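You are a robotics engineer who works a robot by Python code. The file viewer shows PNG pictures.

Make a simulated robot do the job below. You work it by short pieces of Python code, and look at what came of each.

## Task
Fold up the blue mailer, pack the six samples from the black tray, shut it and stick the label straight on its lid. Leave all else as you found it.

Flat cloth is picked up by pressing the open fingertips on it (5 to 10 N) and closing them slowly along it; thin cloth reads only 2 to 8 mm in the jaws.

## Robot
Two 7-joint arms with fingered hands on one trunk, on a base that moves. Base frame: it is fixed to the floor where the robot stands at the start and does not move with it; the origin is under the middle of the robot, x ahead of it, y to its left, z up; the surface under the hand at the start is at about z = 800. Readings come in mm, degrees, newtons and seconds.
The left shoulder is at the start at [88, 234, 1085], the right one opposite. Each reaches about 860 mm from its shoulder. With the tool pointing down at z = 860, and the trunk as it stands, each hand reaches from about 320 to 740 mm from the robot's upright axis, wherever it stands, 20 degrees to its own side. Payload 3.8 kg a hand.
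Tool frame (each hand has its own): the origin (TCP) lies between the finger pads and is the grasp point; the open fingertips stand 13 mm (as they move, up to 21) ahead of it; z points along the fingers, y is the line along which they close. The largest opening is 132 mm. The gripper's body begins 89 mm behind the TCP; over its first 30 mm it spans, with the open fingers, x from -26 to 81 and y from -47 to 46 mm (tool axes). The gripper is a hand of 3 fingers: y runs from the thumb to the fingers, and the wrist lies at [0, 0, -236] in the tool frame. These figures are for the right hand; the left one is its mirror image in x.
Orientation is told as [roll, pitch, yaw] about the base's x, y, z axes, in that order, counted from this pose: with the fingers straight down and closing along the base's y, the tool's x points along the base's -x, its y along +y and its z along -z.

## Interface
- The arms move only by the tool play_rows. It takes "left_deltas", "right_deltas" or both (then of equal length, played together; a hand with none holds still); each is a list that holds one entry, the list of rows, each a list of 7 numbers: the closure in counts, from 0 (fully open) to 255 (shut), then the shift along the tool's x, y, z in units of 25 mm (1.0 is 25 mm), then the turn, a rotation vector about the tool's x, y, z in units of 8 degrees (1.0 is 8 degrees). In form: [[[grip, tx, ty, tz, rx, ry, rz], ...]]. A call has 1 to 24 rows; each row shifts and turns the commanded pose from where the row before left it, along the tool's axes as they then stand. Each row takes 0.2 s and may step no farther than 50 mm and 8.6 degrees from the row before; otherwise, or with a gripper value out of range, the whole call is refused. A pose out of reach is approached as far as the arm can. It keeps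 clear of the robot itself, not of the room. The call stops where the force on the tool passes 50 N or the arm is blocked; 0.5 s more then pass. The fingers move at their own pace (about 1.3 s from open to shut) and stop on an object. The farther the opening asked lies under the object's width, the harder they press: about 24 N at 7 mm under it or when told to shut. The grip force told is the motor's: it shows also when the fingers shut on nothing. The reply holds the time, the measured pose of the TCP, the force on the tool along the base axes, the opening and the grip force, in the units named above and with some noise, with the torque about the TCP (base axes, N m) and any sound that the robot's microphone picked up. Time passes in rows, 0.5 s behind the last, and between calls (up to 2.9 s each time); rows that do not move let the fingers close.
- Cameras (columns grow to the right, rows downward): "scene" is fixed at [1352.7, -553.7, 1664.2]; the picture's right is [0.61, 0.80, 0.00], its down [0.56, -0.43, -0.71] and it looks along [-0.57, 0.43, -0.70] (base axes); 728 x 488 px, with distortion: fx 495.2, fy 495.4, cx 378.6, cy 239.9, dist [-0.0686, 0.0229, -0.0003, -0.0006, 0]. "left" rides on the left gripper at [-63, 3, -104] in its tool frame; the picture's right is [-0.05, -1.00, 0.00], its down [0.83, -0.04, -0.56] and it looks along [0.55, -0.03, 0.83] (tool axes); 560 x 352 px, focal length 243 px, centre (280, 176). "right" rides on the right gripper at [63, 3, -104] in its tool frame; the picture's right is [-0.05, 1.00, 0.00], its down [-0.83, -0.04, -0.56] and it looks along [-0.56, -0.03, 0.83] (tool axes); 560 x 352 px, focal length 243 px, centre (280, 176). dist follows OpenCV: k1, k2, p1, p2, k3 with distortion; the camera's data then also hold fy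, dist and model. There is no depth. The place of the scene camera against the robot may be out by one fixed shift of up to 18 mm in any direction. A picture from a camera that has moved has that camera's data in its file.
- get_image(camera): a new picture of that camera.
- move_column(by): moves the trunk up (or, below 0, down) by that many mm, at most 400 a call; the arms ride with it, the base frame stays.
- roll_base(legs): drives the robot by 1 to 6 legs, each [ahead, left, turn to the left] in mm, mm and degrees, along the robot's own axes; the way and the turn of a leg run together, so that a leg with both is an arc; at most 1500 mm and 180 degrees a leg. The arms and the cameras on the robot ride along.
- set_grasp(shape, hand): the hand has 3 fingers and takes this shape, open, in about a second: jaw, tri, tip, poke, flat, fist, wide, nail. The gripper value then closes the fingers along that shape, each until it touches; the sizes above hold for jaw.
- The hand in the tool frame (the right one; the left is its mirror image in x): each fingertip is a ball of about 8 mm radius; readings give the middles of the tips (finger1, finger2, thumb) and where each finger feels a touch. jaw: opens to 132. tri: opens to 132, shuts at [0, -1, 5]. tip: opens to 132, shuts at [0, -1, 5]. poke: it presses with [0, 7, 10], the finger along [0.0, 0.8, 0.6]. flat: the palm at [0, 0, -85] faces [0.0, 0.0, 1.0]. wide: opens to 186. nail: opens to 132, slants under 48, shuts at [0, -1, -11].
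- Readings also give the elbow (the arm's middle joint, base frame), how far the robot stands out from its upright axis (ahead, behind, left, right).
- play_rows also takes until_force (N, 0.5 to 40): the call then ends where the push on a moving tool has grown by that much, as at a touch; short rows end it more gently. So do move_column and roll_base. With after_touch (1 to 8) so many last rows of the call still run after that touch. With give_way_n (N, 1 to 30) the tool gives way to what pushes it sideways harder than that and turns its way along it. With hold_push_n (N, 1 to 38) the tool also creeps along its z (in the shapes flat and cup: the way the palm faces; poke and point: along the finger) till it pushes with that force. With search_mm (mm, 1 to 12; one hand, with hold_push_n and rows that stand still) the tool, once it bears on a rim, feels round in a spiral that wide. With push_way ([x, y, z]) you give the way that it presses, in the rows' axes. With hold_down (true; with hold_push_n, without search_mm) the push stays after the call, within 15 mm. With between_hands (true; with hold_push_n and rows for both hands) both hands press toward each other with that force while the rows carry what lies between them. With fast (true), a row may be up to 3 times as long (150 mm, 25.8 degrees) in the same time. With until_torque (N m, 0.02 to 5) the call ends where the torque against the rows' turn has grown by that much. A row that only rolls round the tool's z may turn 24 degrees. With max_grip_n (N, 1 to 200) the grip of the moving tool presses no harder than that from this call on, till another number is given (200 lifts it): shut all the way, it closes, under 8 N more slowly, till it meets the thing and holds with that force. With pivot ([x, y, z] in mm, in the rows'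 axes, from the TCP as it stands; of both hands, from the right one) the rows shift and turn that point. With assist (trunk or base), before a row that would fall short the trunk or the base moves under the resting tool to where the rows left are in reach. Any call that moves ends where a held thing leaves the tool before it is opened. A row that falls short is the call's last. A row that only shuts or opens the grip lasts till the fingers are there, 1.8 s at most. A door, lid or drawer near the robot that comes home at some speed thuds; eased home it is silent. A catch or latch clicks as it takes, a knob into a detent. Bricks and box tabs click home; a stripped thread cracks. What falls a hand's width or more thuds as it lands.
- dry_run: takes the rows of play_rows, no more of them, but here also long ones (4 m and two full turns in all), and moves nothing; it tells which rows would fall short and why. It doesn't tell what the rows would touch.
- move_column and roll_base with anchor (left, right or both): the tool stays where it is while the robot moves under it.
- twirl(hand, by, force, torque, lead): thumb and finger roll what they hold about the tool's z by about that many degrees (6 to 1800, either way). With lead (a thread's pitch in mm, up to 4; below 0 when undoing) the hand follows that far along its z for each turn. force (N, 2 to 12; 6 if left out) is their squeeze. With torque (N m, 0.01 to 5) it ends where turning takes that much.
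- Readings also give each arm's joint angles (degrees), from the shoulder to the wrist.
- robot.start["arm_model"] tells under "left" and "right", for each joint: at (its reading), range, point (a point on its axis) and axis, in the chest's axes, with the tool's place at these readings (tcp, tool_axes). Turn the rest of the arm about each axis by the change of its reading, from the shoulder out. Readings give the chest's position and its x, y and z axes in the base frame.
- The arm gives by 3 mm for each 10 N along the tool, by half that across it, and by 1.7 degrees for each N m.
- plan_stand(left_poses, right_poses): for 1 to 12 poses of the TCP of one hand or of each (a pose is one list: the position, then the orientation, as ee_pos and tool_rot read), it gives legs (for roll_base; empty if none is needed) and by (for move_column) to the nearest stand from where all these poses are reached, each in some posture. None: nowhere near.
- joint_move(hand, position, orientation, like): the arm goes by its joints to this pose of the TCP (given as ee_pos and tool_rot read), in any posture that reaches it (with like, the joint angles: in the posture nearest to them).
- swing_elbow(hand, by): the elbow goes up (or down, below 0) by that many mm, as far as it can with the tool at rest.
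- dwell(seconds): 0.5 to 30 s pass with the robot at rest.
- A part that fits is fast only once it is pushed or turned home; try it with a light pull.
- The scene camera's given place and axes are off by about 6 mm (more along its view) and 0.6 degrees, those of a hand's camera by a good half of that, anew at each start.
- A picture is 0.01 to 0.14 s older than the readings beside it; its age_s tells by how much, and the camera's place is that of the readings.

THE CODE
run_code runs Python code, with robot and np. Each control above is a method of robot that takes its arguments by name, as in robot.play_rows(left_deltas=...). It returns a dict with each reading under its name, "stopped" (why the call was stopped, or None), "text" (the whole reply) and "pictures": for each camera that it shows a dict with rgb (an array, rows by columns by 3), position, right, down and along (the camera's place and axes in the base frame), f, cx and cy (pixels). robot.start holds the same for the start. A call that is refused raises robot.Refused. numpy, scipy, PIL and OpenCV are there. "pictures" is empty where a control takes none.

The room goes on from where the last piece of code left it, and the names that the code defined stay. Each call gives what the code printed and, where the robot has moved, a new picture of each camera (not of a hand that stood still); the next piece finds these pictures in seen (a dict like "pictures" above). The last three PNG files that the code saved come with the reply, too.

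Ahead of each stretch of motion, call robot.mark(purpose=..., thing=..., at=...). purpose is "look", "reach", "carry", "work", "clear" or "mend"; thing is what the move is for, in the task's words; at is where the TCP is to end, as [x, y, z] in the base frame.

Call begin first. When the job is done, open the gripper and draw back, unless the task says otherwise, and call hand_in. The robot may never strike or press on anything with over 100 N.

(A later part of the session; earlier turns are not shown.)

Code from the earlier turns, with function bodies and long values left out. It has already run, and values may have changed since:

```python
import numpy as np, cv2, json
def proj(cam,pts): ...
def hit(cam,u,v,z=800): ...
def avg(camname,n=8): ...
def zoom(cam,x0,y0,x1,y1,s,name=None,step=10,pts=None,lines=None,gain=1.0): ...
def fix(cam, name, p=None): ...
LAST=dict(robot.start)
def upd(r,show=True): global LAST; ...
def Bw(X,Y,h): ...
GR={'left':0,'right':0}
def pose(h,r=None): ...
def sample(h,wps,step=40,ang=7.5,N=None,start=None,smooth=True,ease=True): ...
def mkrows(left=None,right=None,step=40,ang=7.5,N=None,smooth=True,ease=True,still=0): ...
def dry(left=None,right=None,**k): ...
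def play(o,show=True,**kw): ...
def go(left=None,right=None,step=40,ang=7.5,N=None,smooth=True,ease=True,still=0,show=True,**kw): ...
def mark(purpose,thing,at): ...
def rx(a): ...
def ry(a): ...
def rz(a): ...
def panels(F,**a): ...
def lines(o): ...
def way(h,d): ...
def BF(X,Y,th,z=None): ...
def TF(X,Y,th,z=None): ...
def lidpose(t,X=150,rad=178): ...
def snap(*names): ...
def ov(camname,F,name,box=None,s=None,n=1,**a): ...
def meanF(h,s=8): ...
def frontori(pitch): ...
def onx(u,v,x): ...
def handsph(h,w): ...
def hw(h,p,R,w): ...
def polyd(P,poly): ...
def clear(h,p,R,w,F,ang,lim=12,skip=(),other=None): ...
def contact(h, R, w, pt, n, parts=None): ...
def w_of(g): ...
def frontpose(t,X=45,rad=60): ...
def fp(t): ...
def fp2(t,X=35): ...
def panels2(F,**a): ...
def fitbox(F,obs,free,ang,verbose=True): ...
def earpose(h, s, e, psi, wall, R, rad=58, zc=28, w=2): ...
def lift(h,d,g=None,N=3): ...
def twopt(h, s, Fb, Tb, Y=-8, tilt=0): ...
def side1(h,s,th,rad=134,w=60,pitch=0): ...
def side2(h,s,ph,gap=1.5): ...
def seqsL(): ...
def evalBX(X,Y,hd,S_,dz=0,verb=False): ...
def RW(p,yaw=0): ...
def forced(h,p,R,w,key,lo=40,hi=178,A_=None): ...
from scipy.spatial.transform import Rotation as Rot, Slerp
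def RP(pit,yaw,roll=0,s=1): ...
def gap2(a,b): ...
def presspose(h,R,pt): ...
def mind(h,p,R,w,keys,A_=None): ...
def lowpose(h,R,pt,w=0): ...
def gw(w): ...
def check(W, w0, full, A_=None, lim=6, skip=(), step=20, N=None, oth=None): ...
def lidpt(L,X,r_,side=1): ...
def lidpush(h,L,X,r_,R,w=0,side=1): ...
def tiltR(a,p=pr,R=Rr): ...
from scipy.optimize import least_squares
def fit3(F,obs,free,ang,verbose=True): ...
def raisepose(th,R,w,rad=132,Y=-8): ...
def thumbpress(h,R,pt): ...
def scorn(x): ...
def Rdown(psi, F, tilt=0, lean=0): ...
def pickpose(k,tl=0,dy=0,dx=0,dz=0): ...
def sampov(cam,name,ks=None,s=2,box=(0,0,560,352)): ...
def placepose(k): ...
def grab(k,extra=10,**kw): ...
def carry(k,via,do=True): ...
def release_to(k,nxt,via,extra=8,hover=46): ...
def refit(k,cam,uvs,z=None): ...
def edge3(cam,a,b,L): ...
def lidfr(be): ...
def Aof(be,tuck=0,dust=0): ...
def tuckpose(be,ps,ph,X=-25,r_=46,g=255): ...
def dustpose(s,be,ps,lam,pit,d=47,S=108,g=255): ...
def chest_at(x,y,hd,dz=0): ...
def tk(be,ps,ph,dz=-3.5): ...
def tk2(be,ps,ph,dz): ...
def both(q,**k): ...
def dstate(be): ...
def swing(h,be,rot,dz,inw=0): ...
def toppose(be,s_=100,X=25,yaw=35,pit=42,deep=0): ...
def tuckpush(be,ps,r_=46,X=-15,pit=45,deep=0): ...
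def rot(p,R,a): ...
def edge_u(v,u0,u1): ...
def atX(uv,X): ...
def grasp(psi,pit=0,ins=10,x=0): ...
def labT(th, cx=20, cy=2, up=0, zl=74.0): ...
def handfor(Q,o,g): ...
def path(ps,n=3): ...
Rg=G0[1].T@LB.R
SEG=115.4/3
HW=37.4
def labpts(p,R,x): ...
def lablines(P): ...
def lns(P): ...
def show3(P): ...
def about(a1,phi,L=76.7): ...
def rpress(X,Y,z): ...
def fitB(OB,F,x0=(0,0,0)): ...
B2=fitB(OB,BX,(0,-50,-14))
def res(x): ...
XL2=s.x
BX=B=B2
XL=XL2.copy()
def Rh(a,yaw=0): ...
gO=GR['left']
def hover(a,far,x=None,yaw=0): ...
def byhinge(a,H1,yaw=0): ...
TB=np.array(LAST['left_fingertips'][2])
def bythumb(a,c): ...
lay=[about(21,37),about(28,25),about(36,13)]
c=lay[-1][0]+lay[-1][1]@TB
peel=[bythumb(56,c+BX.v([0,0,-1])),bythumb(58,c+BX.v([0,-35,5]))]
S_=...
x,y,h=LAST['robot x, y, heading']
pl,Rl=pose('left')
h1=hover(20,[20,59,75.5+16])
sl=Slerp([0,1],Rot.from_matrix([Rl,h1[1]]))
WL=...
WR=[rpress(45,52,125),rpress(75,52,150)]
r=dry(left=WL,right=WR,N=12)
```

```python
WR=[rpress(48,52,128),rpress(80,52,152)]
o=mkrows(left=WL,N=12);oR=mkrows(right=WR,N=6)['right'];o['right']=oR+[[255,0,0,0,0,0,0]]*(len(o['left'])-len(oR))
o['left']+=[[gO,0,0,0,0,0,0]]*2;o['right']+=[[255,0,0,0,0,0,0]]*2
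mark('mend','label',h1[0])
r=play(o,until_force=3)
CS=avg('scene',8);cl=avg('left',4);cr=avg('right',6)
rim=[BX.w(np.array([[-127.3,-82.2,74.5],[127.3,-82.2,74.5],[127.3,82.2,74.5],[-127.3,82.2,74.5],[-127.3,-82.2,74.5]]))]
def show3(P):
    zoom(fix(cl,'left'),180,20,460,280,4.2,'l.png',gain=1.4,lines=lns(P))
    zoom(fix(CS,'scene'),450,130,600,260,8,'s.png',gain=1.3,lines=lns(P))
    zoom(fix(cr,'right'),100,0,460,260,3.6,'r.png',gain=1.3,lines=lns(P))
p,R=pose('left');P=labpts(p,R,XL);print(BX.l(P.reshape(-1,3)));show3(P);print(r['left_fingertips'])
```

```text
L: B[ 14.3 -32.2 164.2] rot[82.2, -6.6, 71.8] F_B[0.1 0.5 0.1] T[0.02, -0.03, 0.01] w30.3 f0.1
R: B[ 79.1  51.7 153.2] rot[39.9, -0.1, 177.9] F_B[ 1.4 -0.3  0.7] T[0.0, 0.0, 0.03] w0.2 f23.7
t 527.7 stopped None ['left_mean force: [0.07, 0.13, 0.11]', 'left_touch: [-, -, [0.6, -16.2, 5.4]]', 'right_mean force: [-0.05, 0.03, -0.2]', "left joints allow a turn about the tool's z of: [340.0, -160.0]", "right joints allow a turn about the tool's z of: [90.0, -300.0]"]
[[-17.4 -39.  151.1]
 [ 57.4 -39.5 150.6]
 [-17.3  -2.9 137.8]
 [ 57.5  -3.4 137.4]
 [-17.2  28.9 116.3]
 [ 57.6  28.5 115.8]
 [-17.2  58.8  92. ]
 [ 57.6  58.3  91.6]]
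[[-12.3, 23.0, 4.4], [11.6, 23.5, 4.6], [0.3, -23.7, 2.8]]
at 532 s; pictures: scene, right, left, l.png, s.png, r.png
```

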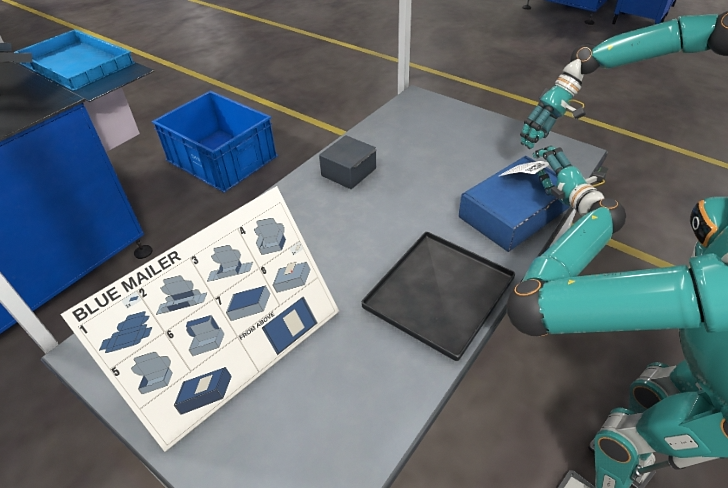

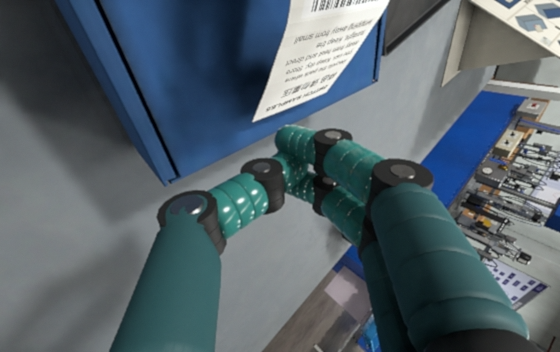

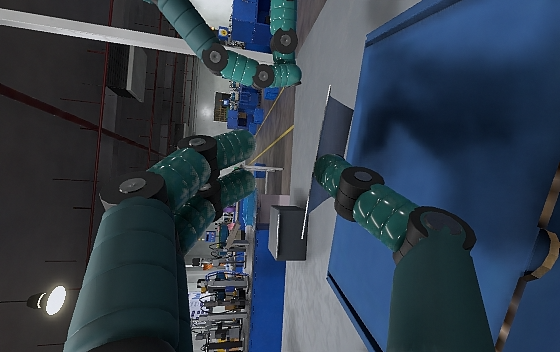

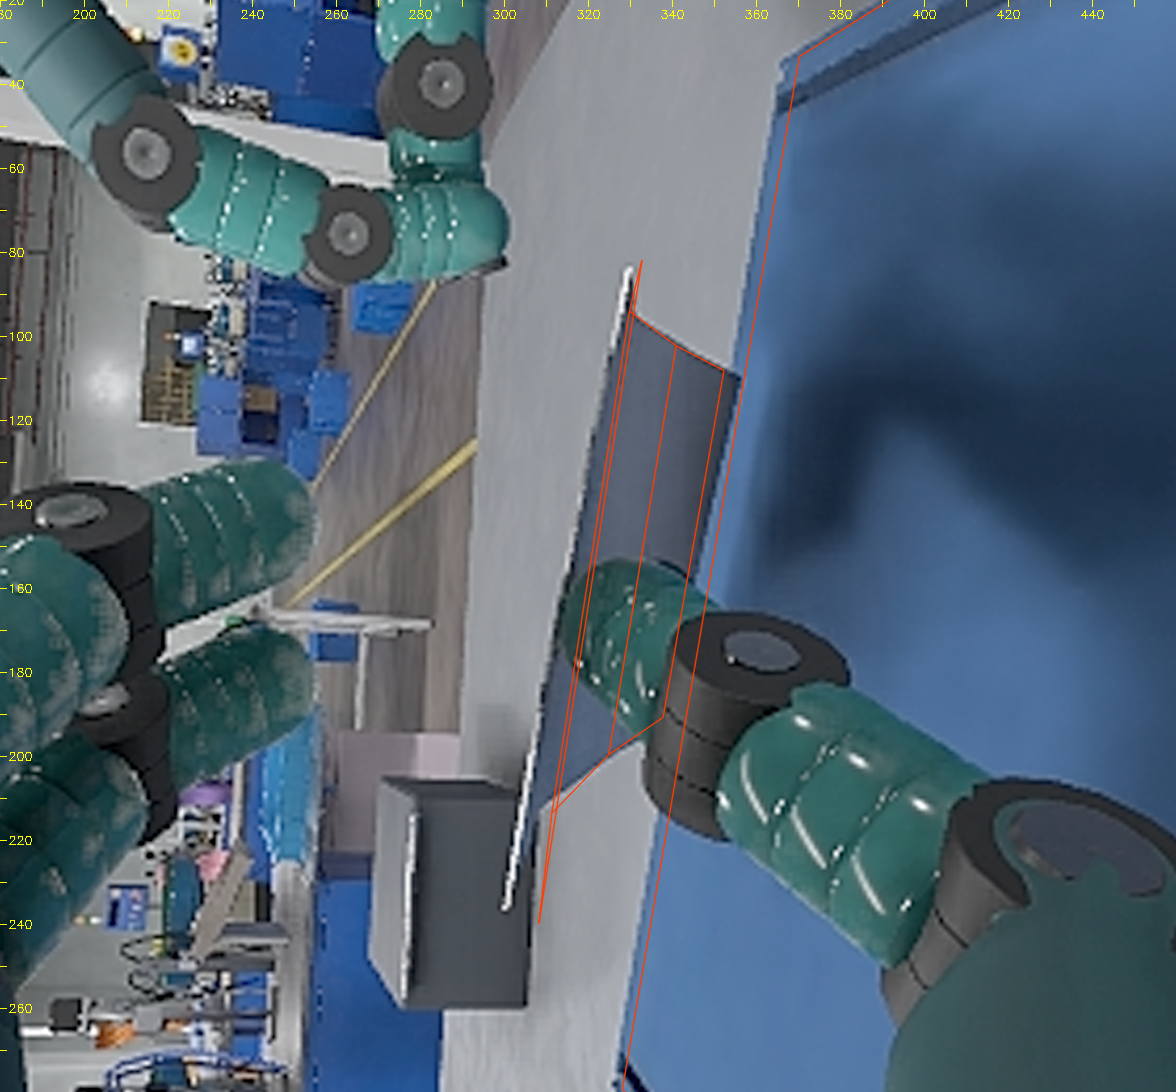

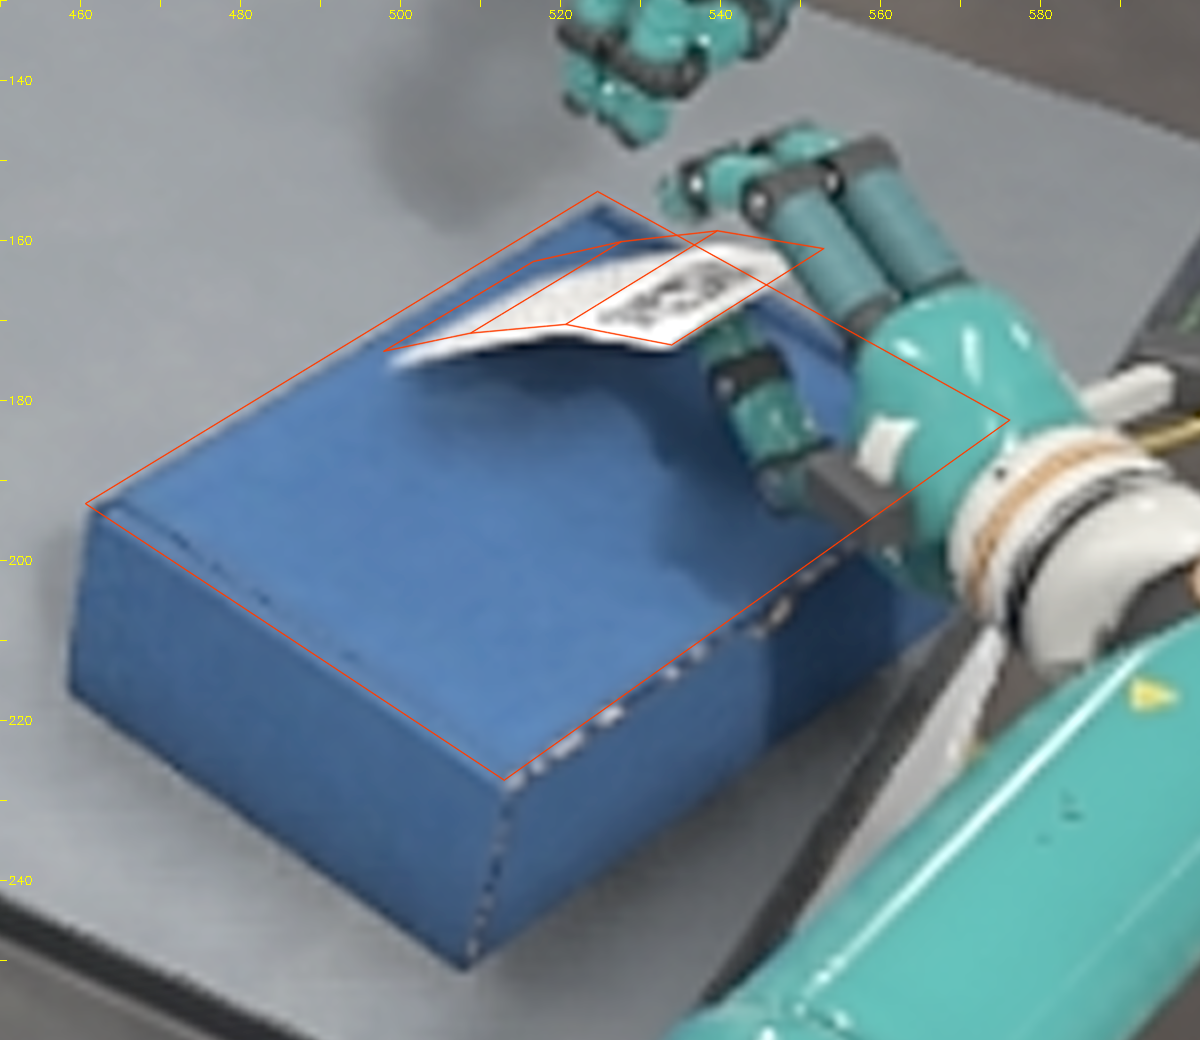

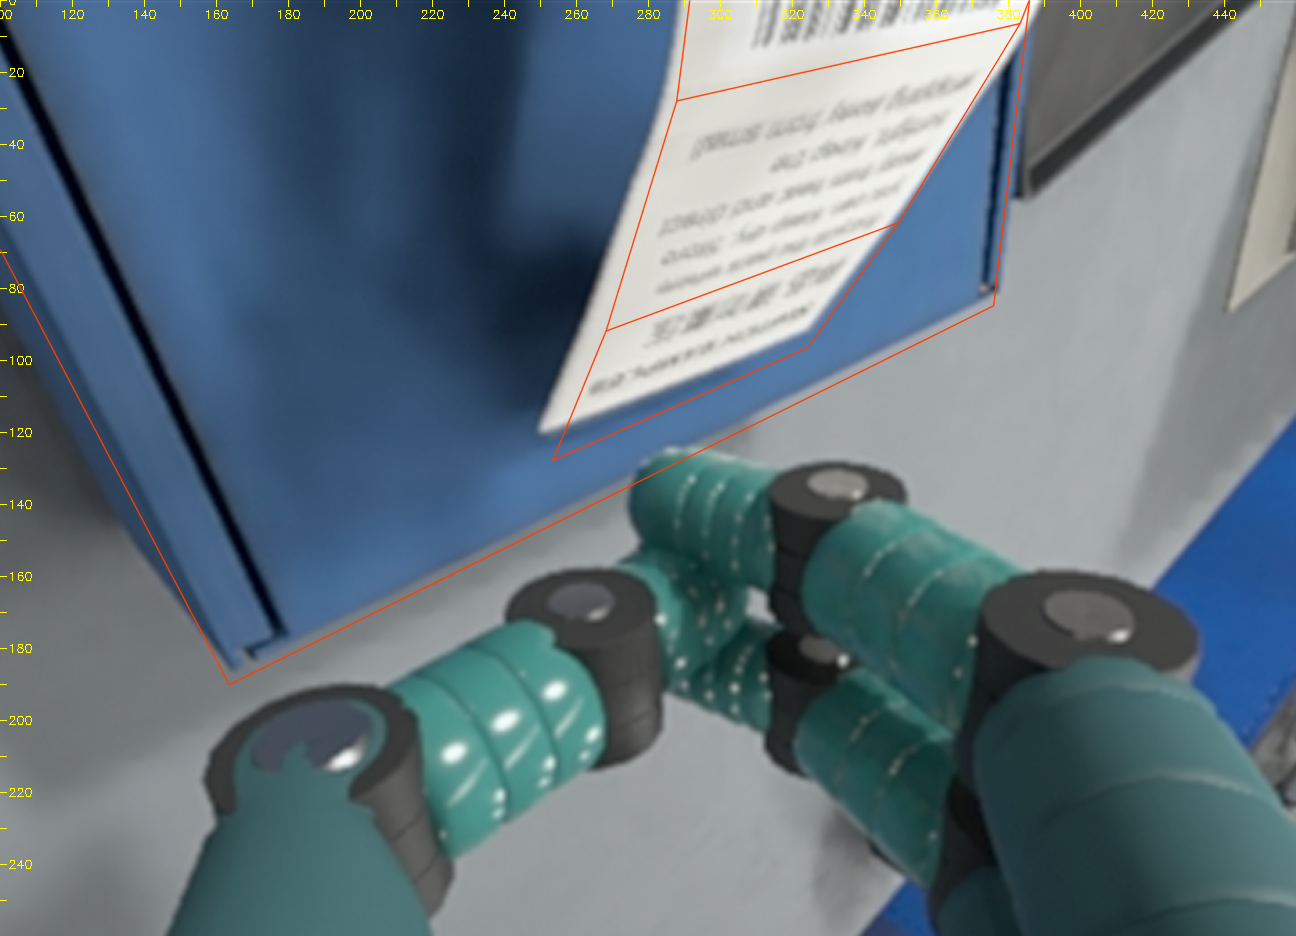

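```python
cs_,cl_,cr_=fix(CS,'scene'),fix(cl,'left'),fix(cr,'right')
OB=[(cs_,(-1,1,0),(458.3,216.2)),(cs_,(-1,-1,0),(508,251.5)),(cs_,(1,-1,1),(576.3,184.3)),(cs_,(-1,1,1),(461.2,194.2)),(cs_,(1,1,1),(524.8,155.3)),
    (cr_,(1,1,1),(165,186)),(cr_,(-1,1,1),(376.8,80.5))]
B3=fitB(OB,BX)
p,R=pose('left')
OL=[(cs_,3,0,(498.3,176)),(cs_,0,0,(534,173.8)),(cs_,1,0,(520.7,172)),(cr_,3,0,(324.7,91.5)),(cr_,3,1,(249.3,120.3)),(cl_,0,1,(330.3,83.5)),(cl_,0,0,(300.5,236.5)),(cl_,3,1,(356.5,109.5)),(cl_,1,1,(330,94.5)),(cl_,1,0,(308,213))]
def res(x):
    P=labpts(p,R,x);o=[]
    for c,k,j,uv in OL:
        d=np.linalg.norm(P[k,j]-c['position']);sig=np.hypot(0.6,1.2*c['f']/d);o.append((proj(c,P[k,j])[0]-uv)/sig)
    return np.concatenate(o+[[(x[5]-5)/3]])
s=least_squares(res,XL);print(XL,s.x,s.fun);XL3=s.x
P=labpts(p,R,XL3);print(B3.l(P.reshape(-1,3)))
z0=B3.o[2]
for nm,a,b,z in [('far edge',(249.3,120.3),(324.7,91.5),86),('barcode ends',(310,13),(370,1.5),137),('rear rim',(180,176.5),(373,82),75)]:
    pa,pb=B3.l(hit(cr_,*a,z0+z)),B3.l(hit(cr_,*b,z0+z));d=pa-pb;print(nm,pa,pb,np.degrees(np.arctan2(d[1],d[0])).round(1))
```

```text
[-2.  -3.2  0.2 73.6] [-0.4  0.9  0.1  0.2  0.4 -1.  -0.2  0.1  0.1 -0.5 -0.1 -0.5 -0.1  0.4 -0.6]
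TA [-243.3  -47.4    0.5] -13.46178684351905
[  1.4   3.9  -4.7  10.2  14.    5.    3.9 -15.2] [  1.2   3.4  -4.3  12.4  15.    5.2   5.  -13.2] [ 0.3 -0.8  0.1 -2.   0.2 -2.3 -1.1  0.1  1.1  0.6 -0.1 -0.6  1.1  1.6  0.9  0.4  0.2  0.1  0.8  0.8  0.1]
[[-15.8 -35.9 153.8]
 [ 59.  -36.8 151.9]
 [-15.8  -0.4 139.1]
 [ 59.   -1.2 137.3]
 [-16.   30.2 115.8]
 [ 58.8  29.3 114. ]
 [-16.3  58.6  89.8]
 [ 58.5  57.7  88. ]]
far edge [58.7 57.4 86. ] [-22.6  61.   86. ] -2.5
barcode ends [ 44.9  -4.1 137. ] [ -2.6  -3.4 137. ] -0.8
rear rim [116.2  80.7  75. ] [-117.3   80.4   75. ] 0.1
at 532 s; pictures: none, as the robot has not moved
```

```python
BX=B=B3;Hw=BX.w([0,83,74.5]);XL=XL3.copy();TB=np.array([0,-23.7,4.3])
rim=[BX.w(np.array([[-127.3,-82.2,74.5],[127.3,-82.2,74.5],[127.3,82.2,74.5],[-127.3,82.2,74.5],[-127.3,-82.2,74.5]]))]
Rp=toppose(0,38,20,5,50)[1]
F_=np.array([20.3,60.2,75.5])
lay=[about(23,37),about(31,22),about(39,9)]
c=lay[-1][0]+lay[-1][1]@TB
peel=[bythumb(60,c+BX.v([0,0,-1])),bythumb(62,c+BX.v([0,-35,6]))]
for w in lay+peel: print(BX.l(w[0]),BX.l(w[0]+w[1]@TB),clear('left',w[0],w[1],30,BX,Aof(-1,90,90),14),gap2(('left',w[0],w[1],30),('right',*rpress(21,40,85)[:2],0)),gap2(('left',w[0],w[1],30),('right',*rpress(23,43,106)[:2],0)))
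WR=[rpress(62,50,138),rpress(36,45,118),rpress(23,43,106)]
check({'left':lay,'right':WR},{'left':30,'right':0},{'left':132,'right':132},Aof(-1,90,90),lim=8,N=10)
r=dry(left=lay+peel,N=20)
```

```text
[ 14.5 -29.1 147.8] [ 18.1 -29.4 124. ] [] (np.float64(31.76561289672157), 'f2nail', 'f14') (np.float64(28.79566106436441), 'f2nail', 'f14')
[ 14.5 -35.1 134.1] [ 18.1 -38.6 110.5] ['front:th4:13'] (np.float64(29.21696134506559), 'f2nail', 'f14') (np.float64(33.77271065821014), 'f2nail', 'f13')
[ 14.5 -35.3 120.4] [ 18.1 -42.1  97.6] ['front:th3:9', 'lid:th2:10', 'tuck:th3:11'] (np.float64(29.006735745192934), 'f2nail', 'f14') (np.float64(31.640960043446018), 'f2nail', 'f12')
[ 14.5 -27.6 115.4] [ 18.1 -42.1  96.6] [] (np.float64(18.36441272884874), 'f20', 'f13') (np.float64(21.36335787394761), 'f20', 'f12')
[ 14.5 -61.9 121.9] [ 18.1 -77.1 103.6] [] (np.float64(41.13801434391617), 'f11', 'cam') (np.float64(49.40713651149413), 'f12', 'cam')
0 [([16.0, -29.0, 161.0], 30), ([78.0, 54.0, 151.0], 0)] [] 
1 [([15.0, -29.0, 154.0], 30), ([72.0, 52.0, 146.0], 0)] [] 
2 [([15.0, -29.0, 148.0], 30), ([65.0, 51.0, 140.0], 0)] [] 
3 [([14.0, -30.0, 143.0], 30), ([58.0, 49.0, 135.0], 0)] [] 
4 [([14.0, -33.0, 139.0], 30), ([52.0, 48.0, 130.0], 0)] [] 
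5 [([15.0, -35.0, 135.0], 30), ([45.0, 47.0, 125.0], 0)] [] 
6 [([15.0, -35.0, 131.0], 30), ([38.0, 45.0, 120.0], 0)] [] 
7 [([15.0, -35.0, 127.0], 30), ([32.0, 44.0, 114.0], 0)] [] 
8 [([15.0, -35.0, 122.0], 30), ([26.0, 43.0, 109.0], 0)] [] 
9 [([15.0, -35.0, 120.0], 30), ([23.0, 43.0, 106.0], 0)] [] 
20 rows: every row is in reach
left fingertips at the last pose, as now bent (base frame): [[840.0, 325.0, 939.0], [837.0, 303.0, 931.0], [875.0, 320.0, 905.0]]
at 534 s; pictures: scene
```

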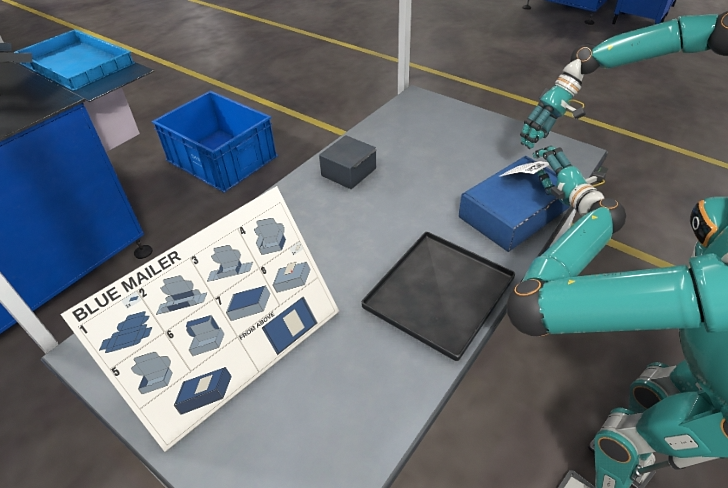

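```python
mark('carry','label',lay[-1][0])
r=go(left=lay,right=WR,N=11,until_force=4,still=1)
CS=avg('scene',8);cl=avg('left',3);cr=avg('right',5)
XF=XL.copy();XF[4]=-27;XF[5]=-6
p,R=pose('left');P=labpts(p,R,XF);print(BX.l(P.reshape(-1,3)))
show3(P)
```

```text
L: B[ 14.7 -36.3 119.8] rot[66.8, -13.8, 75.8] F_B[-0.3  1.   0.1] T[0.03, 0.02, 0.0] w28.5 f0.1
R: B[ 23.   42.4 105.3] rot[39.9, -0.1, 177.8] F_B[ 1.6  0.2 -0.8] T[0.01, -0.02, 0.01] w0.2 f24.2
t 538.0 stopped None ['left_touch: [-, -, [0.3, -16.4, 6.2]]', "left joints allow a turn about the tool's z of: [350.0, -160.0]", "right joints allow a turn about the tool's z of: [90.0, -300.0]"]
[[-16.8 -46.7 110.9]
 [ 58.  -46.1 111.4]
 [-16.8 -16.8  86.7]
 [ 58.  -16.3  87.2]
 [-17.1  20.8  78.7]
 [ 57.7  21.4  79.2]
 [-17.3  59.1  74.6]
 [ 57.5  59.6  75.2]]
at 542 s; pictures: scene, right, left, l.png, s.png, r.png
```

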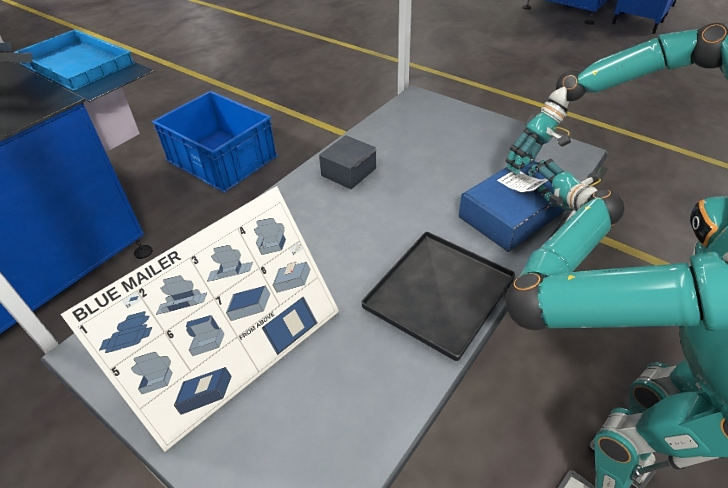

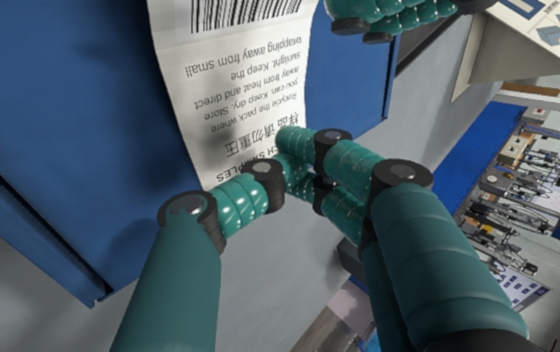

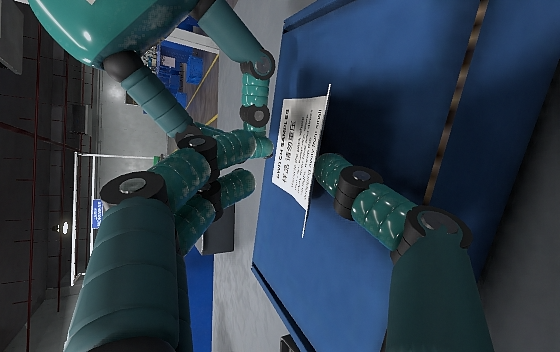

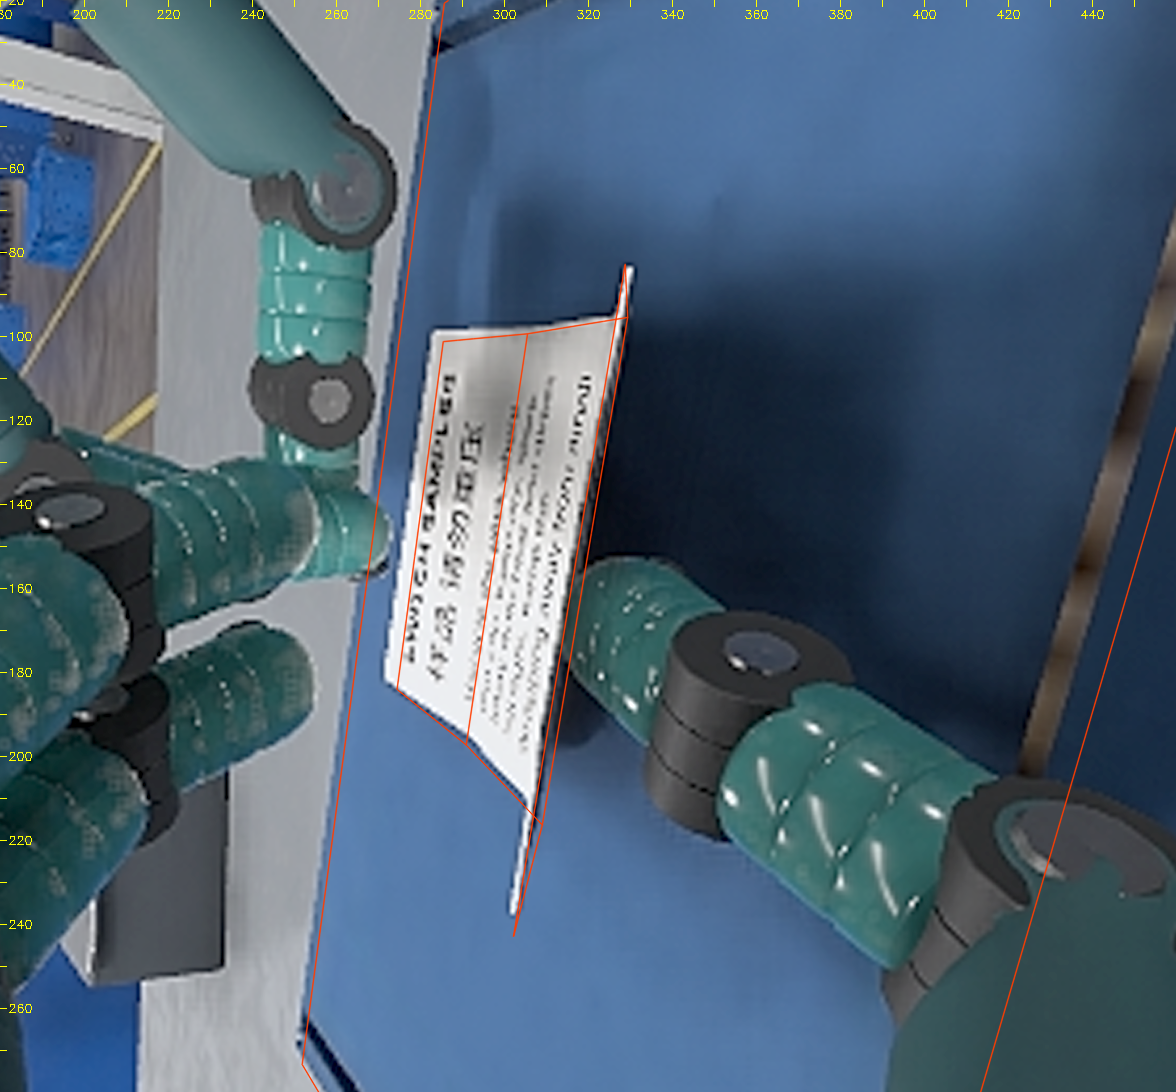

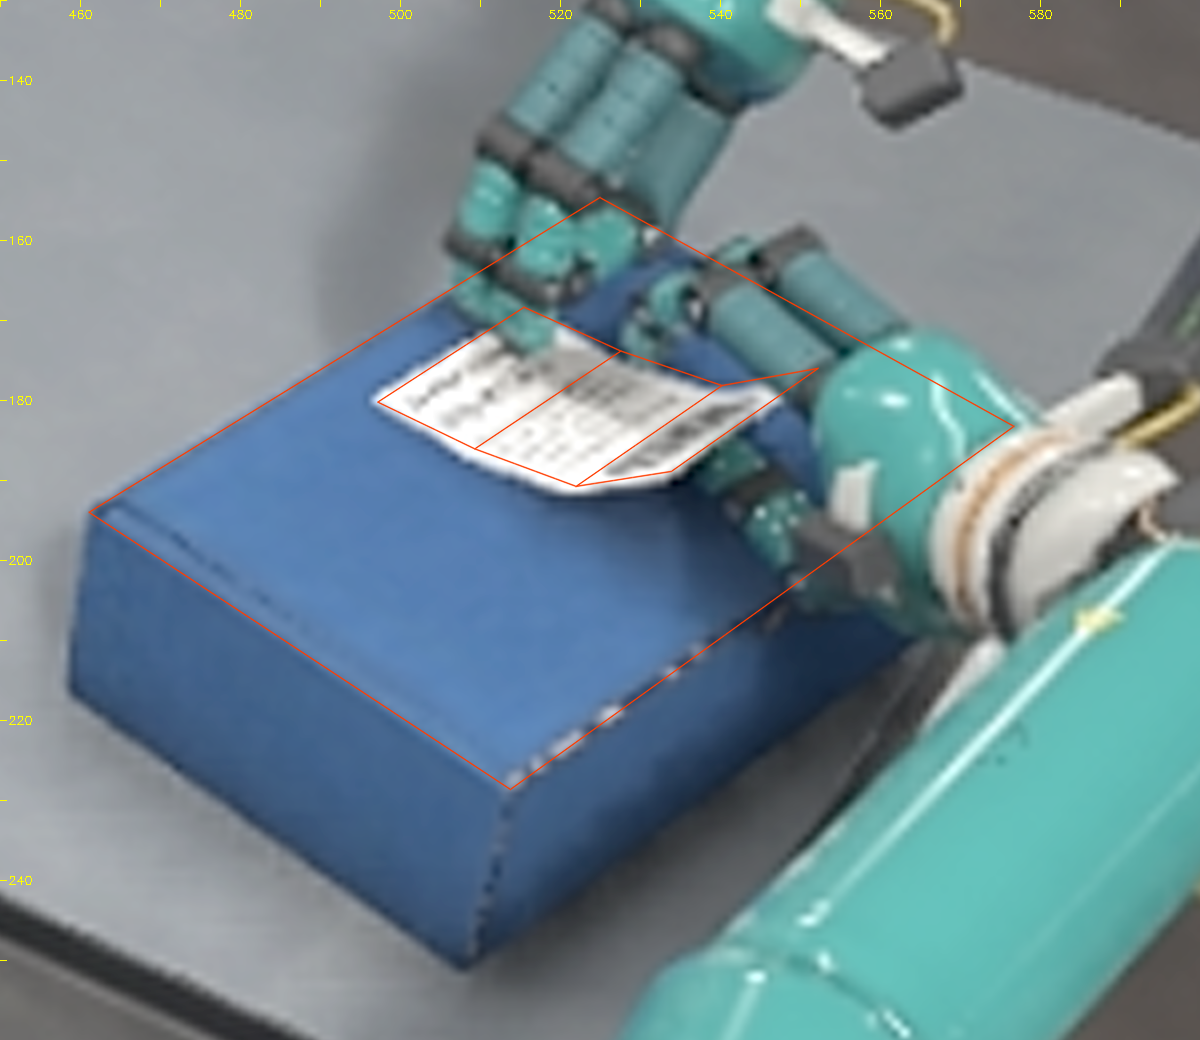

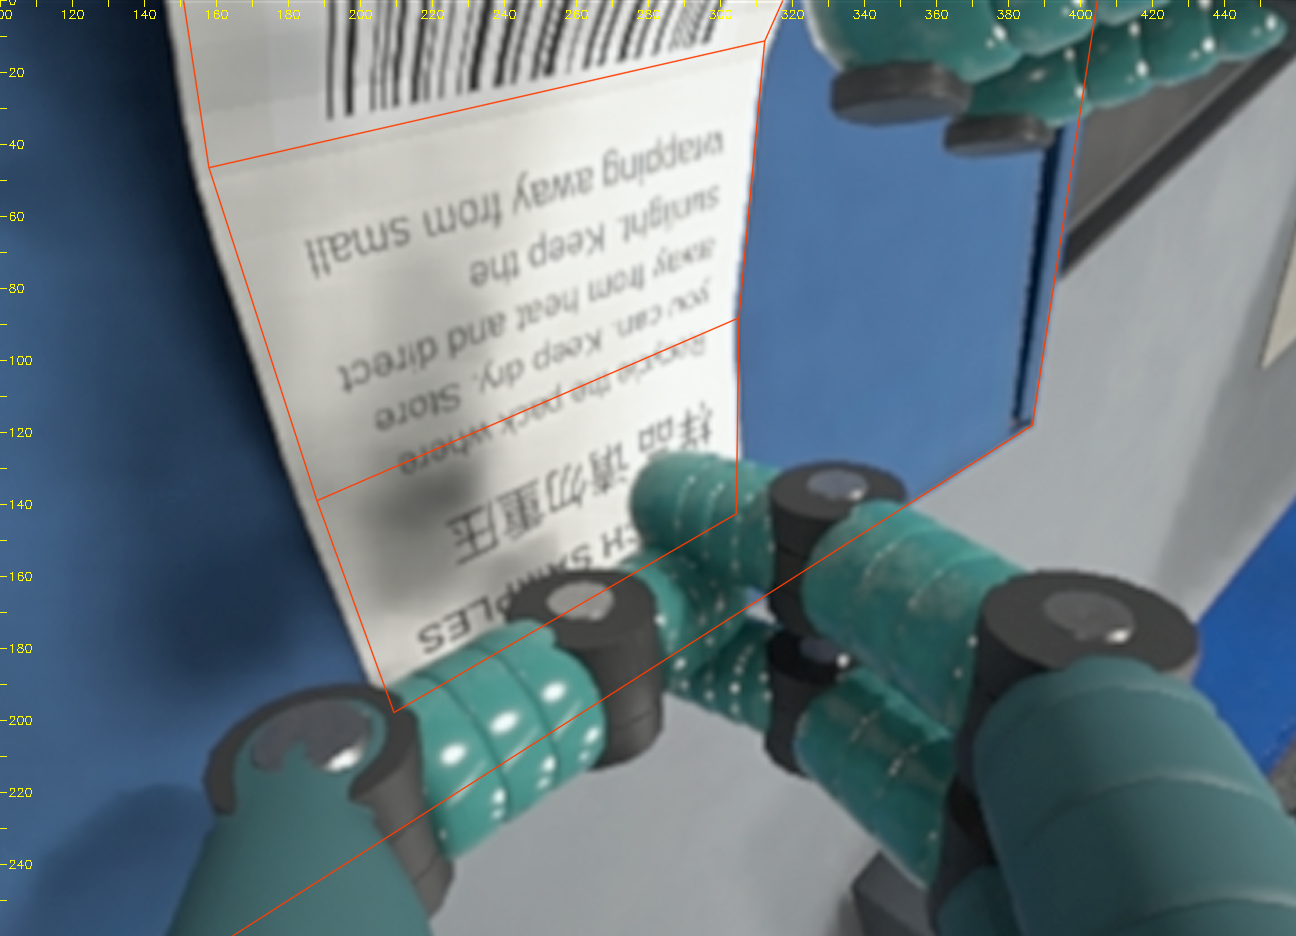

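```python
cr_=fix(cr,'right');cs_=fix(CS,'scene');z0=BX.o[2];ya=[]
for nm,a,b,z in [('barcode ends',(191.5,33),(297,11),90),('line 5',(186,67.5),(300,38),84),('line 1',(211,126),(295,93),78.5),('rear rim',(352,137.5),(384,118.5),75)]:
    pa,pb=BX.l(hit(cr_,*a,z0+z)),BX.l(hit(cr_,*b,z0+z));d=pa-pb;ya.append(np.degrees(np.arctan2(d[1],d[0])));print(nm,pa,pb,round(ya[-1],1))
for nm,uv,z in [('right edge far',(203,189),76),('right edge h2',(182,142),78),('right edge h1',(153,44),87),('left edge h2',(305,90),78),('left edge h1',(312,15),87)]:
    print(nm,BX.l(hit(cr_,*uv,z0+z)))
if abs(np.mean(ya[:3]))<2:
    W=[rpress(21,40,93),rpress(21,40,78.5)]
    mark('work','label',W[-1][0])
    r=go(right=W,N=7,until_force=22,still=3)
    print(r['right_fingertips'],r.get('right_touch'),BX.R.T@np.array(r.get('right_mean force',[0,0,0])),BX.R.T@np.array(r.get('left_mean force',[0,0,0])))
```

```text
barcode ends [ 46.3 -18.3  90. ] [ -3.7 -18.4  90. ] 0.1
line 5 [49.9 -7.4 84. ] [-10.3  -6.7  84. ] -0.7
line 1 [45.3 20.2 78.5] [-8.9 21.2 78.5] -1.1
rear rim [-72.4  79.1  75. ] [-121.5   80.4   75. ] -1.5
right edge far [59.1 51.8 76. ]
right edge h2 [60.4 22.2 78. ]
right edge h1 [ 59.1 -17.2  87. ]
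left edge h2 [-17.5  22.1  78. ]
left edge h1 [-16.2 -15.4  87. ]
L: B[ 14.6 -35.3 119.5] rot[66.7, -13.8, 75.7] F_B[ 0.4  0.9 -0.9] T[-0.05, 0.05, -0.03] w29.7 f0.0
R: B[22.1 40.5 86. ] rot[40.7, -0.1, 177.9] F_B[ 3.3 -3.7 13.5] T[-0.1, 0.19, -0.07] w0.2 f4.9
t 544.0 stopped None ['left_mean force: [-0.95, -0.21, -0.31]', 'left_touch: [-, -, [-1.1, -15.4, 3.8]]', 'right_mean force: [2.7, 2.32, 12.71]', 'right_touch: [-, [-12.5, 2.0, 9.4], -]', "right joints allow a turn about the tool's z of: [100.0, -300.0]"]
[[12.3, 3.3, 5.7], [-12.4, 3.1, 4.9], [-0.8, 2.4, 1.6]] [None, [-12.5, 2.0, 9.4], None] [ 2.2 -2.8 12.7] [-0.2  1.  -0.3]
at 544 s; pictures: scene, right
```

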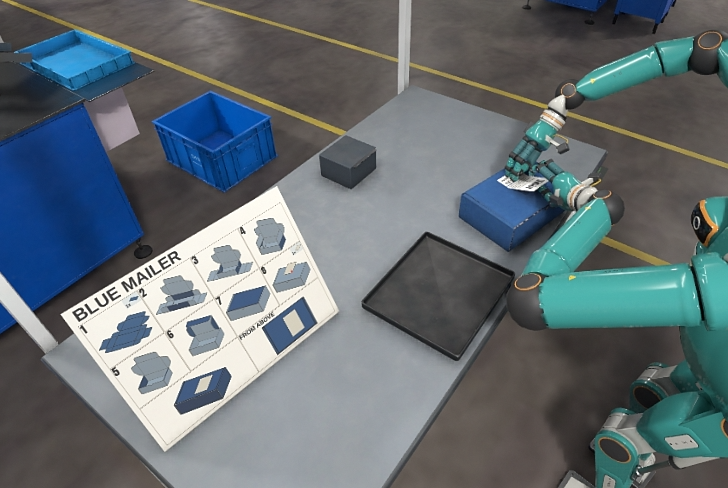

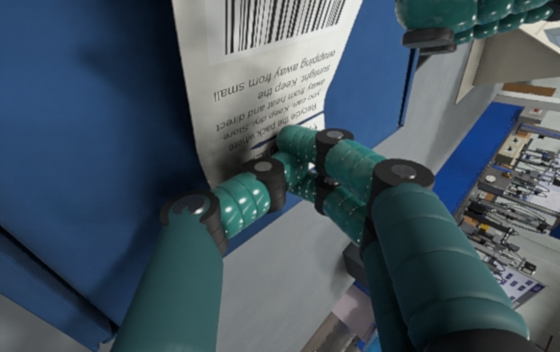

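```python
p,R=pose('left');c=p+R@TB
peel=[bythumb(58,c+BX.v([0,-1,-1])),bythumb(62,c+BX.v([0,-14,0])),bythumb(62,c+BX.v([0,-36,7]))]
mark('clear','label',peel[-1][0])
r=go(left=peel,N=16,until_force=8,still=2)
print(r['stopped'],r['left_fingertips'],r.get('left_touch'),BX.l(pose('left')[0]+pose('left')[1]@TB),BX.R.T@np.array(r['left_contact_force']),BX.R.T@np.array(r['right_contact_force']))
CS=avg('scene',6);cl=avg('left',3);cr=avg('right',4)
PF=np.array([[BX.w([21.3-HW,59.5-SEG*k,75.5-1.0*k]),BX.w([21.3+HW,59.5-SEG*k,75.5-1.0*k])] for k in (3,2,1,0)])
show3(PF)
```

```text
L: B[ 14.6 -62.  122. ] rot[43.7, -18.8, 81.9] F_B[ 0.2  0.9 -0.6] T[-0.03, 0.02, 0.02] w28.3 f0.0
R: B[22.  41.5 85.8] rot[40.7, -0.2, 177.9] F_B[ 1.7 -3.  10.9] T[-0.11, 0.19, -0.01] w0.2 f5.1
t 549.4 stopped None ['left_mean force: [-0.04, 0.01, 0.06]', 'right_mean force: [1.54, 1.88, 10.3]', 'right_touch: [-, [-12.8, 2.6, 8.8], -]', "left joints allow a turn about the tool's z of: [360.0, -150.0]"]
None [[-12.3, 23.0, 4.4], [11.6, 23.5, 4.6], [0.2, -24.0, 4.5]] None [ 18.  -77.1 103.6] [ 0.2  0.9 -0.6] [ 1.7 -3.  10.9]
at 553 s; pictures: scene, left, l.png, s.png, r.png
```

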